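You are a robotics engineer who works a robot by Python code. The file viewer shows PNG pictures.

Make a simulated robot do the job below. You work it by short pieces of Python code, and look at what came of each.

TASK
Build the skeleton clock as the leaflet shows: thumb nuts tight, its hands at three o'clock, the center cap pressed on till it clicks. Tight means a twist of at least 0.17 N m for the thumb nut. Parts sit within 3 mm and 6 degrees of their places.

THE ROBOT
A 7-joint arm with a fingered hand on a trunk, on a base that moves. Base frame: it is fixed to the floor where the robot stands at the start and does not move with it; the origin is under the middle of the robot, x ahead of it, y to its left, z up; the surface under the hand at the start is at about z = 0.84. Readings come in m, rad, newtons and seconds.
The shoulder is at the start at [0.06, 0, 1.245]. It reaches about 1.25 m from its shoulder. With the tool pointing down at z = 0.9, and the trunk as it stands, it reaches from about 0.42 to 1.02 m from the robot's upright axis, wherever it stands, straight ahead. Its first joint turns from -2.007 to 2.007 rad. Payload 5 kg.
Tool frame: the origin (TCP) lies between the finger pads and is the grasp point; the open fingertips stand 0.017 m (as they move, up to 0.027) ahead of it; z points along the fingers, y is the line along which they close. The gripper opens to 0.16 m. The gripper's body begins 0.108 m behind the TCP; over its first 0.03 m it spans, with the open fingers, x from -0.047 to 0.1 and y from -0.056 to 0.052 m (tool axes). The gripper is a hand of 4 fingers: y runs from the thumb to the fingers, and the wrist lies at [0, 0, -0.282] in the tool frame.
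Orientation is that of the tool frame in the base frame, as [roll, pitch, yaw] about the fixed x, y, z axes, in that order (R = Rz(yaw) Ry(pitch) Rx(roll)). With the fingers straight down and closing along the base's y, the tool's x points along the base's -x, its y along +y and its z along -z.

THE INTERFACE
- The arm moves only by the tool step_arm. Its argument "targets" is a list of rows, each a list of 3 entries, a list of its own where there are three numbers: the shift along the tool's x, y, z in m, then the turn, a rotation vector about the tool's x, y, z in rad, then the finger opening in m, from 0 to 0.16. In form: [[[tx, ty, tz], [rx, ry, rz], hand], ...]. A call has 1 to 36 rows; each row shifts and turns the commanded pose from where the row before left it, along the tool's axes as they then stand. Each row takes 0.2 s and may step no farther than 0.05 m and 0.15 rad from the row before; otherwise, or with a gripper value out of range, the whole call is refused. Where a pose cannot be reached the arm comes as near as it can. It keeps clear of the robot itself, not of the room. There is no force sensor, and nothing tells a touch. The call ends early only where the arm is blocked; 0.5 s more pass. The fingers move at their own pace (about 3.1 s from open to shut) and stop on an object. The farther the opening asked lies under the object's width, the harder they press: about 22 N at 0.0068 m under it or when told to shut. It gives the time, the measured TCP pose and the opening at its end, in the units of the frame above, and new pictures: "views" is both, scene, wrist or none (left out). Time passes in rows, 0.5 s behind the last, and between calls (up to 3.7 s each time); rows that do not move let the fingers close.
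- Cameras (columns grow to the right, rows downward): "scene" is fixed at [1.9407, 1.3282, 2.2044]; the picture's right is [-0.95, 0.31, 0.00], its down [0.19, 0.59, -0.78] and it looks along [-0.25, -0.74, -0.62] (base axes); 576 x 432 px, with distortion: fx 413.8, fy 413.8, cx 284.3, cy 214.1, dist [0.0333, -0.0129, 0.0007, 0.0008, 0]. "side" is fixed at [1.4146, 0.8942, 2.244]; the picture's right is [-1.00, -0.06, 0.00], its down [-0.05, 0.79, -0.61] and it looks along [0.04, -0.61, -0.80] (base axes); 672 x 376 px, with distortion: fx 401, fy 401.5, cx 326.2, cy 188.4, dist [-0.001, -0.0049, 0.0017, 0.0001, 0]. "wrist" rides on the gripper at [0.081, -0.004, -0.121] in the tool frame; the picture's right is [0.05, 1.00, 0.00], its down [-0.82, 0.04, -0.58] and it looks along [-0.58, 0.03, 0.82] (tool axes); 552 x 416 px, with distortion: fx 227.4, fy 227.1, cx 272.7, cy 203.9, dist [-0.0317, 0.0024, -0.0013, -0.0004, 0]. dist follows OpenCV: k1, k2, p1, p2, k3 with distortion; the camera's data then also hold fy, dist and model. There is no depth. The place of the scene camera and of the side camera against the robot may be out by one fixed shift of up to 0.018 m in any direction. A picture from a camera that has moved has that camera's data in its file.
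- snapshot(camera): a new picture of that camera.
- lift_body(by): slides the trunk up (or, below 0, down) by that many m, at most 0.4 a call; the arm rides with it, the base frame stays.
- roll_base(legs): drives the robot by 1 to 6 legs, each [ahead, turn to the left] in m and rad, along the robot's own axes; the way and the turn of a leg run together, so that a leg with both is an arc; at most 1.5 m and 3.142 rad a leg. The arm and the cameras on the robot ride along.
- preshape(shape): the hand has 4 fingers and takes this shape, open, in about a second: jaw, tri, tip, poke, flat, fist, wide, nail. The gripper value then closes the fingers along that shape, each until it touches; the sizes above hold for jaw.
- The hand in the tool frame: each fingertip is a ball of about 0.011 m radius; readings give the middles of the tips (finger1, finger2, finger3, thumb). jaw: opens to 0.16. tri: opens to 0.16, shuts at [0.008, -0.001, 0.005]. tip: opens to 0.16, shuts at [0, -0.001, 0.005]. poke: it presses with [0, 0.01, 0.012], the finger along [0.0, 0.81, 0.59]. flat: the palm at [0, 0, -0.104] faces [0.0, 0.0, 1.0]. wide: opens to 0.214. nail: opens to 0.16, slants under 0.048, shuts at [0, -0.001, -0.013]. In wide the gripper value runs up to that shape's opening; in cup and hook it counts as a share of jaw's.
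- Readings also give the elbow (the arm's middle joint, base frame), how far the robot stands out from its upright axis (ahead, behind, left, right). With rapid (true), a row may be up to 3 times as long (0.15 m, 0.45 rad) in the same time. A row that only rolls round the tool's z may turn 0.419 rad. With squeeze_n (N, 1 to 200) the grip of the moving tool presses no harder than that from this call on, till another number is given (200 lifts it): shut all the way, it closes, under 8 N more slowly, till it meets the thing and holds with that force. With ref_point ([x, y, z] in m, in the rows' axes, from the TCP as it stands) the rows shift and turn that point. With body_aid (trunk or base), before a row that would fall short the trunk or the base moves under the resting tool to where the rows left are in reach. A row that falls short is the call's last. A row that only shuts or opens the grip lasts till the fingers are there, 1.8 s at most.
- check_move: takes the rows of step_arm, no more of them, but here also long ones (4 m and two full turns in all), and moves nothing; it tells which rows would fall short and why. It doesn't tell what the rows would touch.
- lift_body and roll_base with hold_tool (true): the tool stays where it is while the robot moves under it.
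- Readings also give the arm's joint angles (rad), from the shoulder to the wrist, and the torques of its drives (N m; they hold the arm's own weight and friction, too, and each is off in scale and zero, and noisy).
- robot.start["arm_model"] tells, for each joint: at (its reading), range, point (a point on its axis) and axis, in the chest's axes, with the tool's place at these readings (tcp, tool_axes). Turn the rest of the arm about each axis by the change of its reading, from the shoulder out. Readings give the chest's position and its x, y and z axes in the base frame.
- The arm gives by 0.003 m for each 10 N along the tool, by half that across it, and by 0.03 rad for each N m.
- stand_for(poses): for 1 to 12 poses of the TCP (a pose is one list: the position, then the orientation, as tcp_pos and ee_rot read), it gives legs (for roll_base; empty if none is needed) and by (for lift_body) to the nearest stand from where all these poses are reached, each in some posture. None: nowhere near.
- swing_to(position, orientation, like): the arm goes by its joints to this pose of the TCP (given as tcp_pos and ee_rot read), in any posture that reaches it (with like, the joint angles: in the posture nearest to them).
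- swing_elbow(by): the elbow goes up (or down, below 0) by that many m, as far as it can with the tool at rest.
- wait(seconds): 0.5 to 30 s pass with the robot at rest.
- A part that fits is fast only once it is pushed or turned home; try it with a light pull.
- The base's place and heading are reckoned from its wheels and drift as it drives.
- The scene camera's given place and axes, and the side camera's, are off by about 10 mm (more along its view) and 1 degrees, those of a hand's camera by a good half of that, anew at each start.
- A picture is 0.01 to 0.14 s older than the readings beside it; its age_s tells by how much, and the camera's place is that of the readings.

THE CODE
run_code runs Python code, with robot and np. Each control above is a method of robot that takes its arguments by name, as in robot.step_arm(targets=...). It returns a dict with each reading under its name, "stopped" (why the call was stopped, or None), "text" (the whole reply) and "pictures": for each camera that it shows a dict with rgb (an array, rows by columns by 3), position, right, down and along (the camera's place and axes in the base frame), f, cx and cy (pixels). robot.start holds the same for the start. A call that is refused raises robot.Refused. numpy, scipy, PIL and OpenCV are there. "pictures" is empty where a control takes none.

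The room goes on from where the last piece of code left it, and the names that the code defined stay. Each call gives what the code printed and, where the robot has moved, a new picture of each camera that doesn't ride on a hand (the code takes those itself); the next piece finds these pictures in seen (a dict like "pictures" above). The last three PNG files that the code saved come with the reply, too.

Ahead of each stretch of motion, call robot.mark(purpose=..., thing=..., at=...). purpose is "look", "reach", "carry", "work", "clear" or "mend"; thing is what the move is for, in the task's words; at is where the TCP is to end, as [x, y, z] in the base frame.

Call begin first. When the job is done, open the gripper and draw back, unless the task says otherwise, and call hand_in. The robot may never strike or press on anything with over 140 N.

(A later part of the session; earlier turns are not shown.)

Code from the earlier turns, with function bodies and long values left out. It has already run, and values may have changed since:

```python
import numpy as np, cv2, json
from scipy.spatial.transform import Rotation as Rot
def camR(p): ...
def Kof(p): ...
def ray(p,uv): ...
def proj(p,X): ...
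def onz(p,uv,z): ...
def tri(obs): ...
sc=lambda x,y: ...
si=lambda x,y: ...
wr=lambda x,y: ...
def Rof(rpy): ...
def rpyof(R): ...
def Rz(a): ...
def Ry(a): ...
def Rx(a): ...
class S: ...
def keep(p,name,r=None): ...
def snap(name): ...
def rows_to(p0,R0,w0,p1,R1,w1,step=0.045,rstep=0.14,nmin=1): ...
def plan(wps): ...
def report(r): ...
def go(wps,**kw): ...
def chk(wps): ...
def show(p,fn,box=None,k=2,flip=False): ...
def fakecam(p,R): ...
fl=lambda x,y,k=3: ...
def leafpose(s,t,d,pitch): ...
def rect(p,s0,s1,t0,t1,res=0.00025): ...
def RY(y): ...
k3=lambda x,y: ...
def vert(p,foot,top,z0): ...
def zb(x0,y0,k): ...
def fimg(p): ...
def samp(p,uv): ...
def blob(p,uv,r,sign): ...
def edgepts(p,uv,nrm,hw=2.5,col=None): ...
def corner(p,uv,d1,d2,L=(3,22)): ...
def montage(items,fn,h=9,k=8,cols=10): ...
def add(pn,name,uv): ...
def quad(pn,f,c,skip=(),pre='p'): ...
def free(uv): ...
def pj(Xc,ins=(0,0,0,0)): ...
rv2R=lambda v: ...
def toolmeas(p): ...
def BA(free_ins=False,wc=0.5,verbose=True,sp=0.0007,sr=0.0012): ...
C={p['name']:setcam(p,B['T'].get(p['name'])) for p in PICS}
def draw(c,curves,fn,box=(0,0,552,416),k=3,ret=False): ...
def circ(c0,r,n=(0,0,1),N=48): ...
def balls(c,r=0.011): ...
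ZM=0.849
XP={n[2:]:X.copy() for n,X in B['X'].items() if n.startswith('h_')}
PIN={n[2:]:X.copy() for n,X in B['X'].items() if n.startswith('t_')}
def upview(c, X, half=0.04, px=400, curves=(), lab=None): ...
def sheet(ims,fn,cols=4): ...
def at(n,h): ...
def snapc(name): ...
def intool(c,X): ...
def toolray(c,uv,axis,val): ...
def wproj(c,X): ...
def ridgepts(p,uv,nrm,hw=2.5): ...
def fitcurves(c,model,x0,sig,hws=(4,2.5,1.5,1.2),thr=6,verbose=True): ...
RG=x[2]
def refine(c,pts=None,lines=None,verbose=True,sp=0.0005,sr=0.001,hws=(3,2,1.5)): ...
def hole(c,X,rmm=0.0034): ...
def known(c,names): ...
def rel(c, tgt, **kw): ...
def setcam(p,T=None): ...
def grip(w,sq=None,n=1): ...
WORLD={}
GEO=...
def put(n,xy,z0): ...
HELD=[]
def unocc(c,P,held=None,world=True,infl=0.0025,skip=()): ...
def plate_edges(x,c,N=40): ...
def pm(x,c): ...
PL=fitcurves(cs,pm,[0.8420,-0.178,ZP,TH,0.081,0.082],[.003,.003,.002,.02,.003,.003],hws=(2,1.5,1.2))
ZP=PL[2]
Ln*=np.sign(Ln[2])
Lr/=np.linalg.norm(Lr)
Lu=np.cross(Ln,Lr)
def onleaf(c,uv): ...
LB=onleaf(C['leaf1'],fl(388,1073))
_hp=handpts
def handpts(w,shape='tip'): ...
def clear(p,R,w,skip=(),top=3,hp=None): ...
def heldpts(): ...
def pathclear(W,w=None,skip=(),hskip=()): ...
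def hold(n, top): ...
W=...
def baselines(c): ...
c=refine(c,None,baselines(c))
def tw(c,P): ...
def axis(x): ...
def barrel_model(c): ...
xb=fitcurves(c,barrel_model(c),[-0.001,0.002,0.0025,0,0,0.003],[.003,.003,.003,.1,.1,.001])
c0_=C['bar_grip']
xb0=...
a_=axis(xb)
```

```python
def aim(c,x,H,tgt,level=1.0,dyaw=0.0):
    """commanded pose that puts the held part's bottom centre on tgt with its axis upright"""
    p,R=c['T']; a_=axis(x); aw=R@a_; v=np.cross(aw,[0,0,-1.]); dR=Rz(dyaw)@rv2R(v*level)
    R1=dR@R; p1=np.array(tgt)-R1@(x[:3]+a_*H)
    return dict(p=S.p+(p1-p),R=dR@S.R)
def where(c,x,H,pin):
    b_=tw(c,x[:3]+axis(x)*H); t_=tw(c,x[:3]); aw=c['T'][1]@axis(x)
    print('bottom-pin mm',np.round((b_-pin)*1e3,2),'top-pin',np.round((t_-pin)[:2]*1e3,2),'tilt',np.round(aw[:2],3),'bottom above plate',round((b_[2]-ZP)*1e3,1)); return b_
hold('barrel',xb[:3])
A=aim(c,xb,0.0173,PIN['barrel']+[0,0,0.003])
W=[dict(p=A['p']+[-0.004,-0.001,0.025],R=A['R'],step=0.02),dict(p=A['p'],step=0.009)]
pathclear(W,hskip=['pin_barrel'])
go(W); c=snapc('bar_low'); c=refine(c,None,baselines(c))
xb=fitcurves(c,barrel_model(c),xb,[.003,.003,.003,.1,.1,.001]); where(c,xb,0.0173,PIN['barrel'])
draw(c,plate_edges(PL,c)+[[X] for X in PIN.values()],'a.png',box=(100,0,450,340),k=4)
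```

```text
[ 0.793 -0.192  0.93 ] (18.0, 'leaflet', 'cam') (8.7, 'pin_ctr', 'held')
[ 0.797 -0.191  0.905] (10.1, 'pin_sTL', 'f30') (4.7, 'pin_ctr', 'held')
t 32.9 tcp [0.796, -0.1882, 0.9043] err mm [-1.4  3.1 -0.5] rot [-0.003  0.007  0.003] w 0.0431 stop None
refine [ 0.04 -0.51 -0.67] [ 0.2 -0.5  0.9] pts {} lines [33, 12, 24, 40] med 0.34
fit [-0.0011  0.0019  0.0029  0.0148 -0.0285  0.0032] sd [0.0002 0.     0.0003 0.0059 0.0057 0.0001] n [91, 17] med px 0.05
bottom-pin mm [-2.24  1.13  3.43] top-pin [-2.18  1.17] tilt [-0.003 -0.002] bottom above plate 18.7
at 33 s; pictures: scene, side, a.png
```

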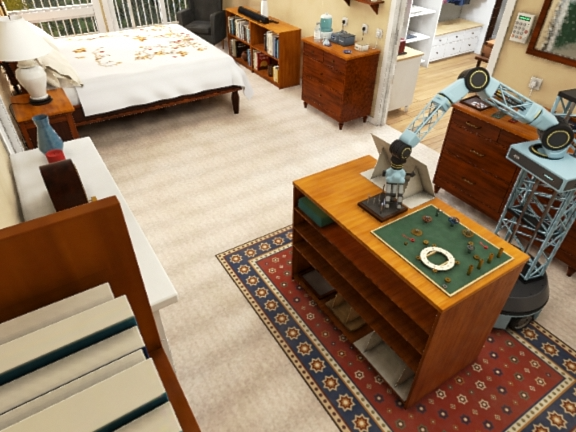

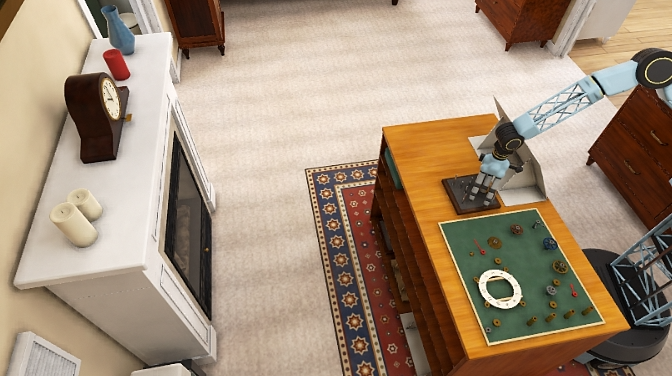

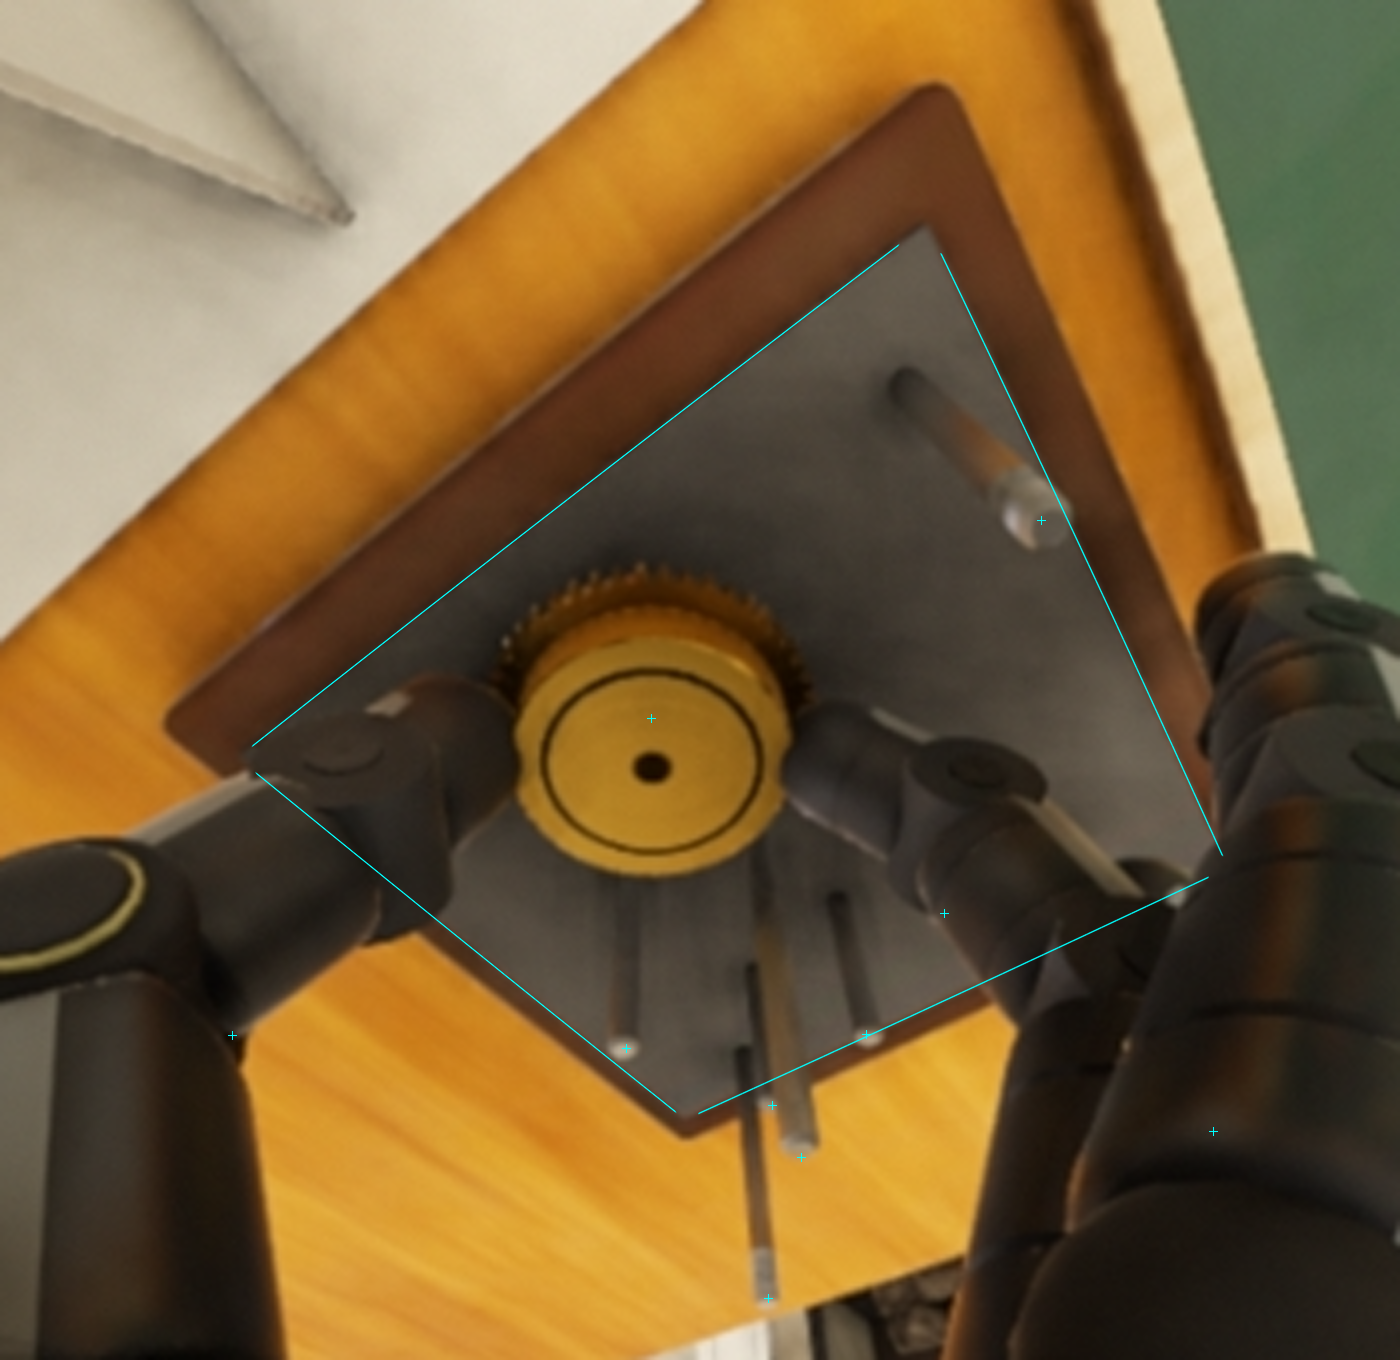

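```python
A=aim(c,xb,0.0173,PIN['barrel']+[0,0,0.0015],level=0)
go([dict(A,n=2)]); c=snapc('bar_low2'); c=refine(c,None,baselines(c))
xb=fitcurves(c,barrel_model(c),xb,[.003,.003,.003,.1,.1,.001]); where(c,xb,0.0173,PIN['barrel'])
print(S.last['joint torques'])
```

```text
t 33.7 tcp [0.7995, -0.1905, 0.9004] err mm [-0.1  1.9 -2.4] rot [-0.003  0.007  0.003] w 0.0429 stop None
refine [-0.09 -0.53  0.25] [-0.  -0.4  0.6] pts {} lines [30, 11, 24, 40] med 0.27
fit [-0.0012  0.002   0.0029  0.0431 -0.0287  0.0032] sd [0.0002 0.     0.0003 0.0055 0.0054 0.0001] n [91, 17] med px 0.05
bottom-pin mm [ 0.58 -0.6   0.6 ] top-pin [ 1.09 -0.77] tilt [-0.03  0.01] bottom above plate 15.9
[-1.46, -32.59, 8.53, -4.26, -0.1, -0.22, -0.09]
at 34 s; pictures: scene, side
```

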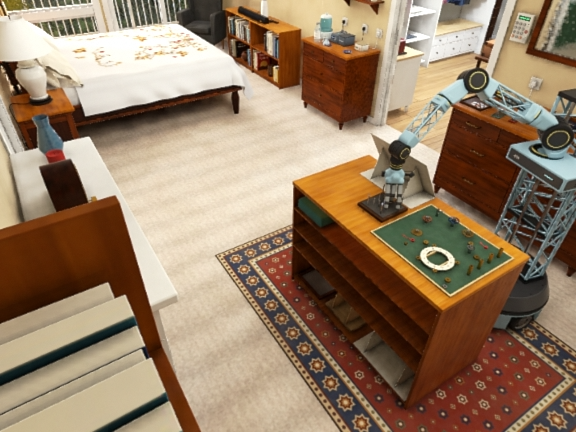

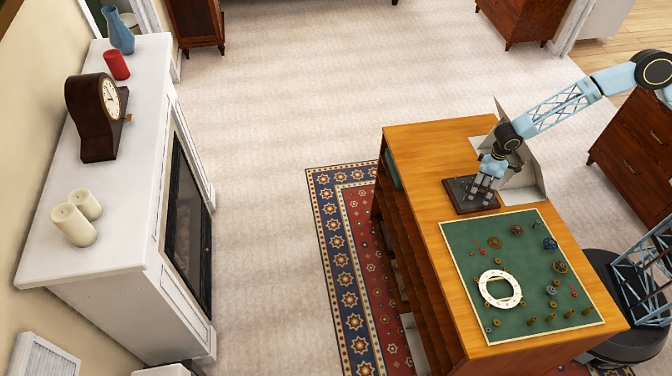

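```python
go([dict(p=S.p+[-0.0009,0.0006,-0.001]),dict(p=S.p+[-0.0009,0.0006,-0.006],n=2)]); c=snapc('bar_in'); c=refine(c,None,baselines(c))
xb=fitcurves(c,barrel_model(c),xb,[.003,.003,.003,.1,.1,.001]); where(c,xb,0.0173,PIN['barrel'])
print(S.last['joint torques'])
draw(c,plate_edges(PL,c),'a.png',box=(150,100,400,280),k=4)
```

```text
t 34.7 tcp [0.799, -0.1905, 0.8945] err mm [ 0.3  1.3 -2.3] rot [-0.003  0.007  0.003] w 0.0429 stop None
refine [-0.4  -0.37 -0.01] [ 0.1 -0.7  0.8] pts {} lines [28, 10, 22, 40] med 0.3
fit [-0.0011  0.0019  0.0029  0.0815 -0.0314  0.0032] sd [0.0002 0.     0.0003 0.0052 0.0052 0.0001] n [91, 17] med px 0.05
bottom-pin mm [-0.33 -0.13 -5.3 ] top-pin [ 0.81 -0.53] tilt [-0.066  0.023] bottom above plate 10.0
[-1.04, -33.53, 8.46, -4.65, -0.34, -0.76, 0.02]
at 35 s; pictures: scene, side, a.png
```

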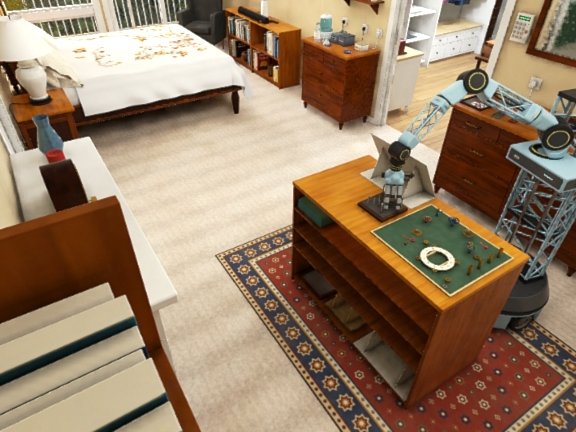

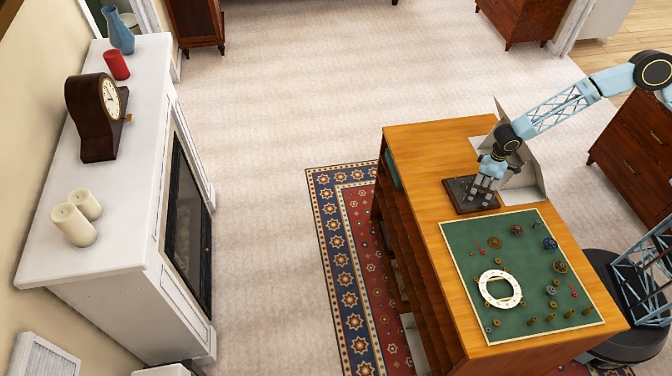

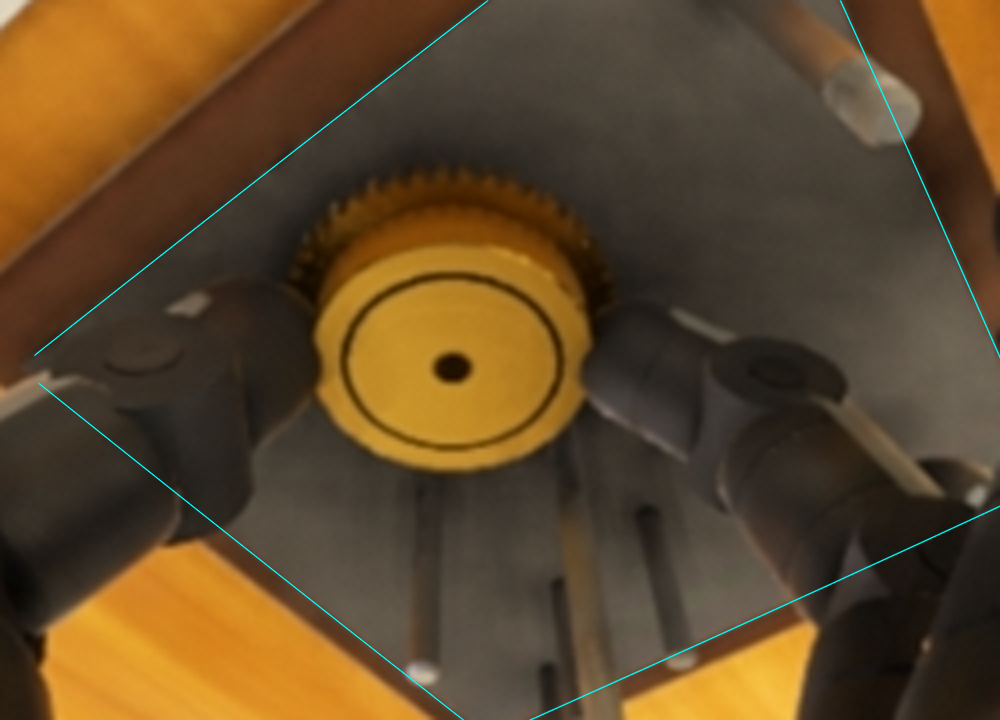

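```python
go([dict(p=S.p+[-0.0013,0.0006,-0.003],n=1),dict(p=S.p+[-0.0013,0.0006,-0.0102],n=3)]); c=snapc('bar_seat'); c=refine(c,None,baselines(c))
xb=fitcurves(c,barrel_model(c),xb,[.003,.003,.003,.1,.1,.001]); where(c,xb,0.0173,PIN['barrel'])
print(S.last['joint torques'])
draw(c,plate_edges(PL,c),'a.png',box=(150,100,400,280),k=4)
```

```text
t 35.8 tcp [0.798, -0.1908, 0.8836] err mm [ 0.6  0.4 -3. ] rot [-0.003  0.007  0.003] w 0.0431 stop None
refine [ 0.08 -0.24  0.66] [-0.2 -0.3  0.9] pts {} lines [24, 8, 22, 32] med 0.23
fit [-0.0011  0.002   0.0029  0.0205 -0.0295  0.0018] sd [0.0002 0.     0.0003 0.0059 0.0058 0.0001] n [91, 17] med px 0.07
bottom-pin mm [ -0.66  -0.48 -14.83] top-pin [-0.5  -0.46] tilt [-0.009 -0.001] bottom above plate 0.5
[-2.52, -31.53, 7.75, -3.42, -0.08, -0.42, 0.04]
at 36 s; pictures: scene, side, a.png
```

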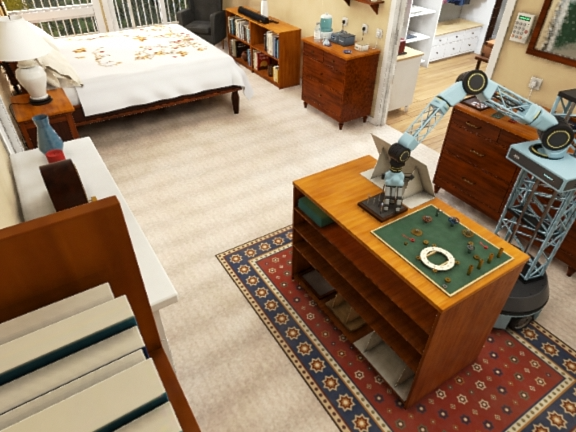

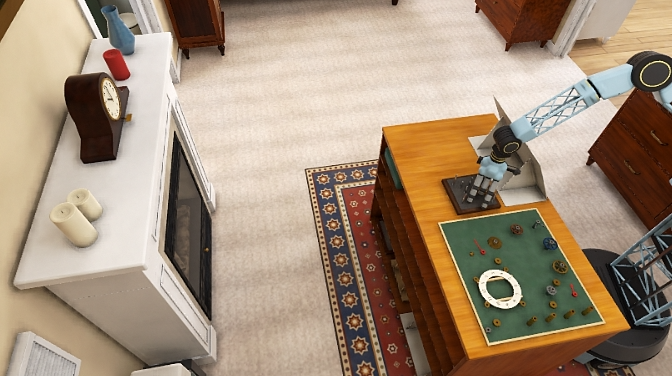

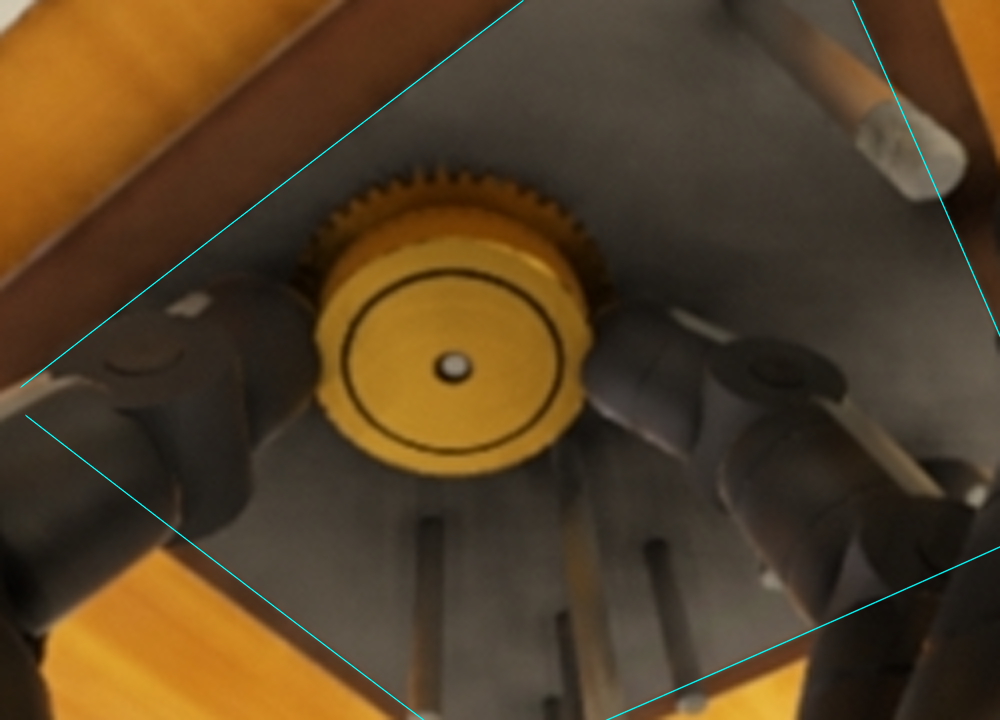

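```python
go([dict(p=S.p+[0,0,-0.0012])])
robot.mark(purpose='clear',thing='barrel',at=[0.797,-0.19,0.965])
grip(0.058)
c=snapc('bar_rel'); c=refine(c,None,baselines(c))
xb=fitcurves(c,barrel_model(c),xb,[.003,.003,.003,.1,.1,.001]); where(c,xb,0.0173,PIN['barrel'])
HELD[:]=[]; put('barrel',PIN['barrel'],ZP)
for nm,ks in [('bar_pre',['centre','copper','hourw','dBR']),('bar_pre4',['centre','anchor','copper','hourw','nut3'])]: refine(C[nm],known(C[nm],ks))
def rimfit(n,names,h0,r0):
    MK={}
    def m(x,c):
        P=circ(at(n,x[0]),x[1],N=72)
        if c['name'] not in MK: MK[c['name']]=unocc(c,P,held=[],world=False)
        return [(P,'edge',MK[c['name']])]
    return fitcurves([C[k] for k in names],m,[h0,r0],[.003,.002],hws=(2,1.5,1.2),thr=12)
RIM={}
RIM['centre']=rimfit('centre',['bar_pre','bar_pre4','way1','way2'],0.021,0.0215)
RIM['copper']=rimfit('copper',['mat1','bar_pre','way1','base1'],0.027,0.018)
RIM['blue']=rimfit('blue',['mat1','bar_pre4','bar_down','way2'],0.041,0.0215)
ims=[]
for n,pns in [('centre',['bar_pre','bar_pre4','way1','way2']),('copper',['mat1','bar_pre','way1','base1']),('blue',['mat1','bar_pre4','bar_down','way2'])]:
    for pn in pns: ims.append(upview(C[pn],at(n,(XP[n][2]-ZM)/2),0.042,curves=[circ(at(n,RIM[n][0]),RIM[n][1]),circ(XP[n],0.0067),circ(at(n,0),0.0067)]))
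sheet(ims,'a.png')
```

```text
t 36.1 tcp [0.798, -0.1907, 0.8835] err mm [ 0.6  0.5 -1.9] rot [-0.004  0.008  0.003] w 0.0431 stop None
t 37.9 tcp [0.7977, -0.1888, 0.8847] err mm [ 0.3  2.4 -0.7] rot [-0.006  0.005  0.004] w 0.0609 stop None
tips [-0.0003, 0.0392, 0.0056] [-0.0005, -0.0441, 0.0039]
refine [-0.21 -0.36 -0.19] [-0.2 -0.1  0.5] pts {} lines [28, 11, 25, 28] med 0.29
fit [-0.0014  0.0012  0.0032  0.0186 -0.0206  0.0018] sd [0.0002 0.     0.0003 0.0059 0.0057 0.0001] n [91, 17] med px 0.06
bottom-pin mm [ -0.1    0.38 -15.17] top-pin [-0.03  0.33] tilt [-0.004  0.003] bottom above plate 0.1
refine [-0.61 -0.01 -0.63] [-0.2  0.1  0.2] pts {'centre': [0.0, 0.0], 'copper': [-0.7, 4.2], 'hourw': [0.4, 4.3], 'dBR': [-0.2, -0.2]} lines [] med 1.17
refine [-0.52 -0.39 -0.72] [ 0.   0.2 -0. ] pts {'centre': [-0.0, -0.0], 'anchor': [-0.0, 0.0], 'copper': [-0.0, -0.1], 'hourw': [-0.1, -0.1], 'nut3': [0.1, 0.0]} lines [] med 0.12
fit [0.0211 0.0218] sd [0. 0.] n [64, 63, 68, 72] med px 0.12
fit [0.0278 0.0176] sd [0.0001 0.    ] n [67, 70, 68, 71] med px 0.2
fit [0.0417 0.0209] sd [0.0001 0.    ] n [61, 58, 57, 67] med px 0.21
at 38 s; pictures: scene, side, a.png
```

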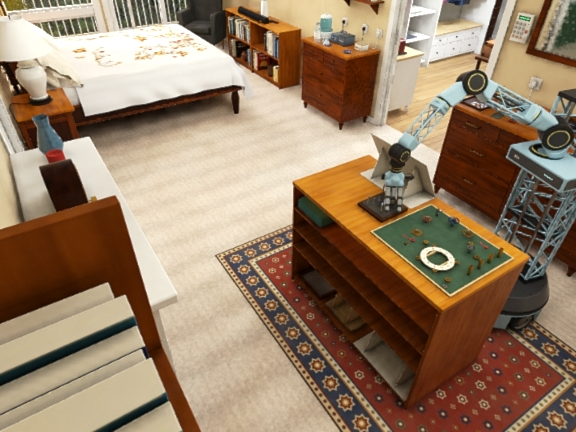

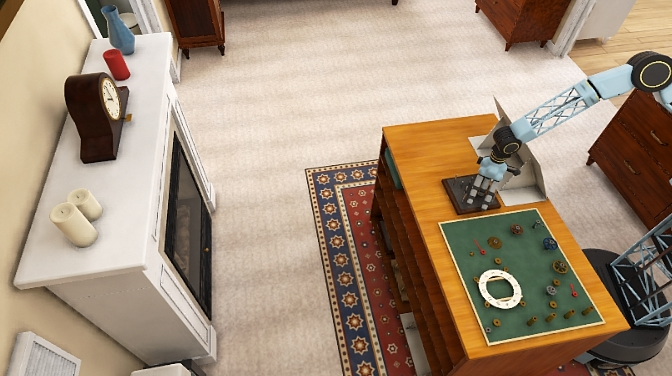

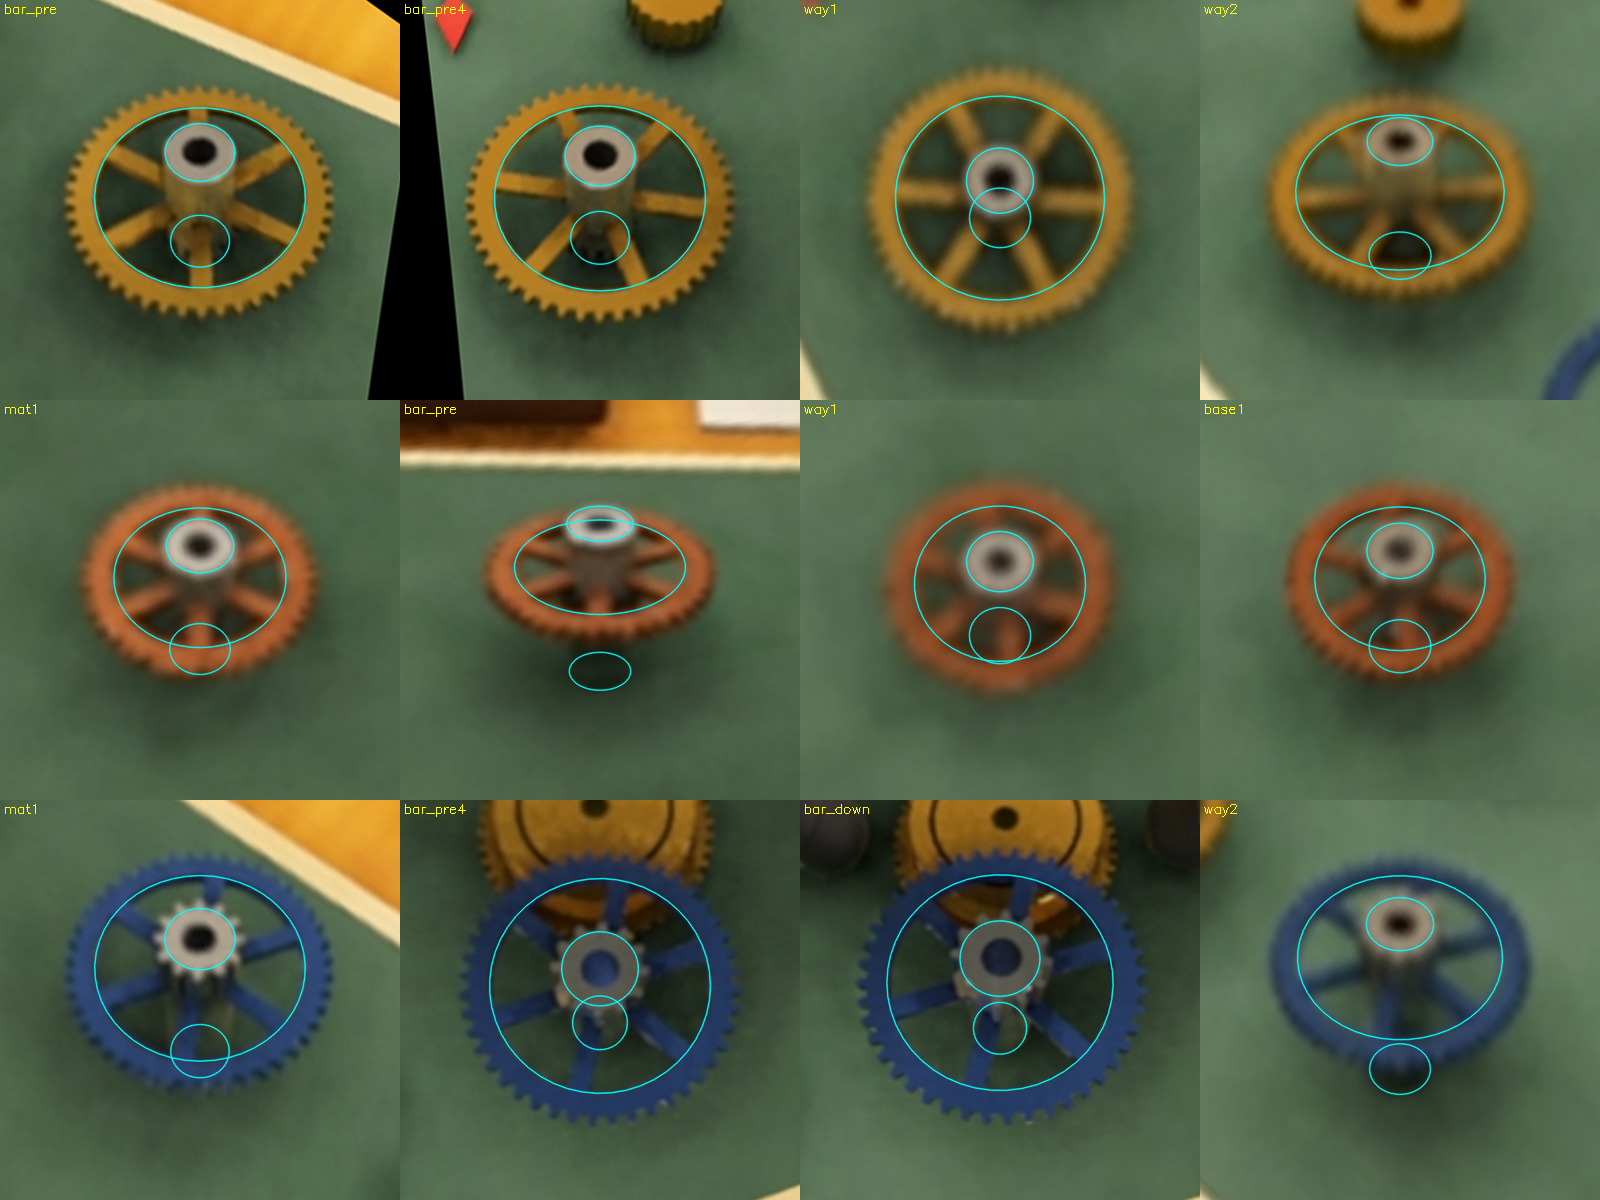

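```python
def scan(p,w,skip,yaws=np.arange(-2.4,1.81,0.15),w2=None):
    for yw in yaws: print(round(yw,2),clear(p,RY(yw),w,skip=skip,top=2),clear(p,RY(yw),w2 or w+0.012,skip=skip,top=1))
scan(np.r_[PIN['ctr'][:2],ZP+0.022+0.018],0.011,['centre','pin_ctr'])
print()
scan(np.r_[XP['centre'][:2],ZM+0.022+0.018],0.03,['centre'],yaws=np.arange(-1.2,1.21,0.3))
```

```text
-2.4 [(-1.0, 'pin_minute', 'f20'), (8.0, 'barrel', 'th0')] [(-0.5, 'pin_minute', 'f20')]
-2.25 [(3.6, 'pin_minute', 'f20'), (5.2, 'pin_sTR', 'f11')] [(4.3, 'pin_minute', 'f20')]
-2.1 [(6.6, 'barrel', 'th0'), (7.5, 'pin_sTR', 'f11')] [(6.4, 'barrel', 'th0')]
-1.95 [(6.3, 'barrel', 'th0'), (8.2, 'pin_esc', 'f20')] [(5.2, 'pin_anchor', 'f20')]
-1.8 [(4.5, 'pin_esc', 'f20'), (6.3, 'barrel', 'th0')] [(3.1, 'pin_esc', 'f20')]
-1.65 [(1.2, 'pin_esc', 'f20'), (5.1, 'pin_sTR', 'f31')] [(-1.3, 'pin_esc', 'f20')]
-1.5 [(-1.3, 'pin_esc', 'f20'), (6.3, 'barrel', 'th0')] [(-4.9, 'pin_esc', 'f20')]
-1.35 [(-2.4, 'pin_esc', 'f20'), (6.3, 'barrel', 'th0')] [(-6.5, 'pin_esc', 'f20')]
-1.2 [(-1.8, 'pin_esc', 'f20'), (6.3, 'barrel', 'th0')] [(-5.6, 'pin_esc', 'f20')]
-1.05 [(0.3, 'pin_esc', 'f20'), (5.5, 'pin_sTL', 'f11')] [(-2.4, 'pin_esc', 'f20')]
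-0.9 [(3.5, 'pin_esc', 'f20'), (3.9, 'pin_third', 'f20')] [(1.8, 'pin_esc', 'f20')]
-0.75 [(1.3, 'pin_third', 'f20'), (6.3, 'barrel', 'th0')] [(-1.7, 'pin_third', 'f20')]
-0.6 [(-0.5, 'pin_third', 'f20'), (6.4, 'barrel', 'th0')] [(-4.4, 'pin_third', 'f20')]
-0.45 [(-1.1, 'pin_third', 'f20'), (5.4, 'pin_sTL', 'f31')] [(-5.4, 'pin_third', 'f20')]
-0.3 [(-0.5, 'pin_third', 'f20'), (3.5, 'pin_minute', 'th0')] [(-4.4, 'pin_third', 'f20')]
-0.15 [(-0.1, 'pin_minute', 'th0'), (1.3, 'pin_third', 'f20')] [(-1.7, 'pin_third', 'f20')]
-0.0 [(-3.3, 'pin_minute', 'th0'), (3.9, 'pin_third', 'f20')] [(-5.7, 'pin_minute', 'th0')]
0.15 [(-5.8, 'pin_minute', 'th0'), (7.0, 'pin_third', 'f20')] [(-9.7, 'pin_minute', 'th0')]
0.3 [(-6.8, 'pin_minute', 'th0'), (10.1, 'pin_third', 'f20')] [(-11.5, 'pin_minute', 'th0')]
0.45 [(-6.0, 'pin_minute', 'th0'), (10.2, 'barrel', 'f20')] [(-10.1, 'pin_minute', 'th0')]
0.6 [(-3.7, 'pin_minute', 'th0'), (5.4, 'pin_sBL', 'f11')] [(-6.3, 'pin_minute', 'th0')]
0.75 [(-0.5, 'pin_minute', 'th0'), (6.9, 'pin_sBL', 'f10')] [(-1.8, 'pin_minute', 'th0')]
0.9 [(3.0, 'pin_minute', 'th0'), (6.6, 'barrel', 'f20')] [(2.7, 'pin_minute', 'th0')]
1.05 [(6.0, 'barrel', 'f20'), (6.7, 'pin_minute', 'th0')] [(5.8, 'barrel', 'f20')]
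1.2 [(5.3, 'pin_sBL', 'f31'), (5.7, 'barrel', 'f20')] [(5.3, 'pin_sBL', 'f31')]
1.35 [(5.5, 'pin_esc', 'th0'), (5.7, 'barrel', 'f20')] [(2.8, 'pin_esc', 'th0')]
1.5 [(3.1, 'pin_esc', 'th0'), (5.7, 'barrel', 'f20')] [(-0.6, 'pin_esc', 'th0')]
1.65 [(1.5, 'pin_esc', 'th0'), (5.7, 'barrel', 'f20')] [(-3.1, 'pin_esc', 'th0')]
1.8 [(0.9, 'pin_esc', 'th0'), (5.7, 'barrel', 'f20')] [(-4.1, 'pin_esc', 'th0')]

-1.2 [(25.3, 'esc', 'f10'), (33.3, 'nut1', 'f20')] [(25.3, 'esc', 'f10')]
-0.9 [(0.0, 'esc', 'f10'), (27.7, 'nut1', 'f20')] [(0.0, 'esc', 'f10')]
-0.6 [(11.2, 'esc', 'f10'), (24.4, 'nut1', 'f20')] [(11.2, 'esc', 'f10')]
-0.3 [(-1.0, 'esc', 'f30'), (23.8, 'blue', 'th0')] [(-1.0, 'esc', 'f30')]
0.0 [(18.5, 'blue', 'th0'), (21.5, 'esc', 'f30')] [(14.0, 'blue', 'th0')]
0.3 [(17.3, 'blue', 'th0'), (32.2, 'nut1', 'f20')] [(12.4, 'blue', 'th0')]
0.6 [(20.5, 'blue', 'th0'), (30.6, 'pil1', 'f30')] [(16.3, 'blue', 'th0')]
0.9 [(27.2, 'blue', 'th0'), (46.3, 'nut1', 'f20')] [(24.4, 'blue', 'th0')]
1.2 [(36.0, 'blue', 'th0'), (50.1, 'nut1', 'th0')] [(34.8, 'blue', 'th0')]
at 38 s; pictures: none, as the robot has not moved
```

```python
GEO['centre']=[(0.007,0,0.036),(0.028,0.0185,0.022)]; put('centre',XP['centre'],ZM)
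OFF=np.array([0.001,0.001,-0.001])
tg=np.r_[XP['centre'][:2],0.912]-OFF
W1=[dict(p=[S.p[0],S.p[1],0.935],step=0.018,w=0.058),dict(p=[S.p[0]+0.003,S.p[1]+0.005,0.972],R=RY(-0.42),step=0.04)]
W2=[dict(p=[0.79,-0.08,0.98],R=RY(-0.2),w=0.032),dict(p=[tg[0]+0.004,tg[1]-0.004,0.945],R=RY(1.0)),dict(p=tg,R=RY(1.05),step=0.017)]
pathclear(W1+W2,skip=['barrel']); chk(W1+W2)
```

```text
[ 0.797 -0.191  0.935] (9.6, 'pin_sBR', 'th1') 
[ 0.8   -0.186  0.972] (19.7, 'pin_ctr', 'f20') 
[ 0.79 -0.08  0.98] (25.1, 'pin_ctr', 'f20') 
[0.57  0.16  0.945] (38.2, 'pin_sBL', 'th0') 
[0.566 0.164 0.913] (18.7, 'centre', 'th0') 
every row is in reach
fingertips at the last pose, as now bent (base frame): [[0.443, 0.201, 0.926], [0.532, 0.185, 0.905], [0.473, 0.253, 0.926], [0.605, 0.143, 0.907]]
at 38 s; pictures: scene, side
```

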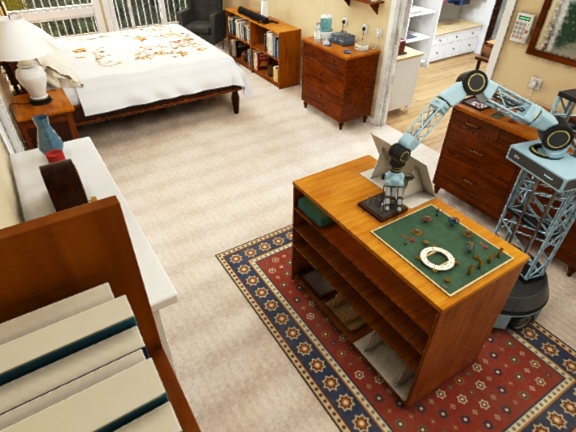

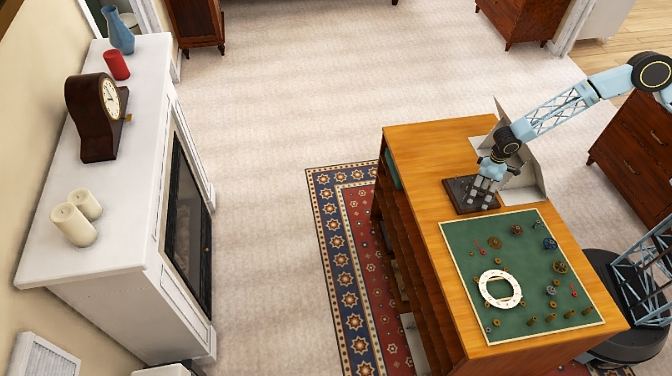

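```python
go(W1); c=snapc('bar_up'); c=refine(c,None,baselines(c)); draw(c,[[X] for X in PIN.values()],'b.png',box=(140,20,420,300),k=4)
robot.mark(purpose='reach',thing='centre wheel',at=[*XP['centre'][:2],0.889])
go(W2); c=snapc('cen_pre'); print(S.last['fingertips'])
draw(c,balls(c)+[circ(XP[n],0.007) for n in XP],'a.png',k=3)
```

```text
t 39.2 tcp [0.801, -0.1844, 0.9692] err mm [ 0.6  1.8 -2.8] rot [-0.003 -0.002  0.003] w 0.0584 stop None
refine [-0.35 -0.28 -0.03] [ 0.  -0.1  0.1] pts {} lines [40, 19, 28, 40] med 0.24
t 42.9 tcp [0.5662, 0.1663, 0.9099] err mm [ 0.1  2.4 -3.1] rot [-0.004  0.003 -0.   ] w 0.0317 stop None
[[0.0299, 0.122, -0.0134], [-0.0005, 0.0264, 0.0063], [-0.0298, 0.1232, -0.013], [-0.0002, -0.0298, 0.0034]]
at 43 s; pictures: scene, side, b.png, a.png
```

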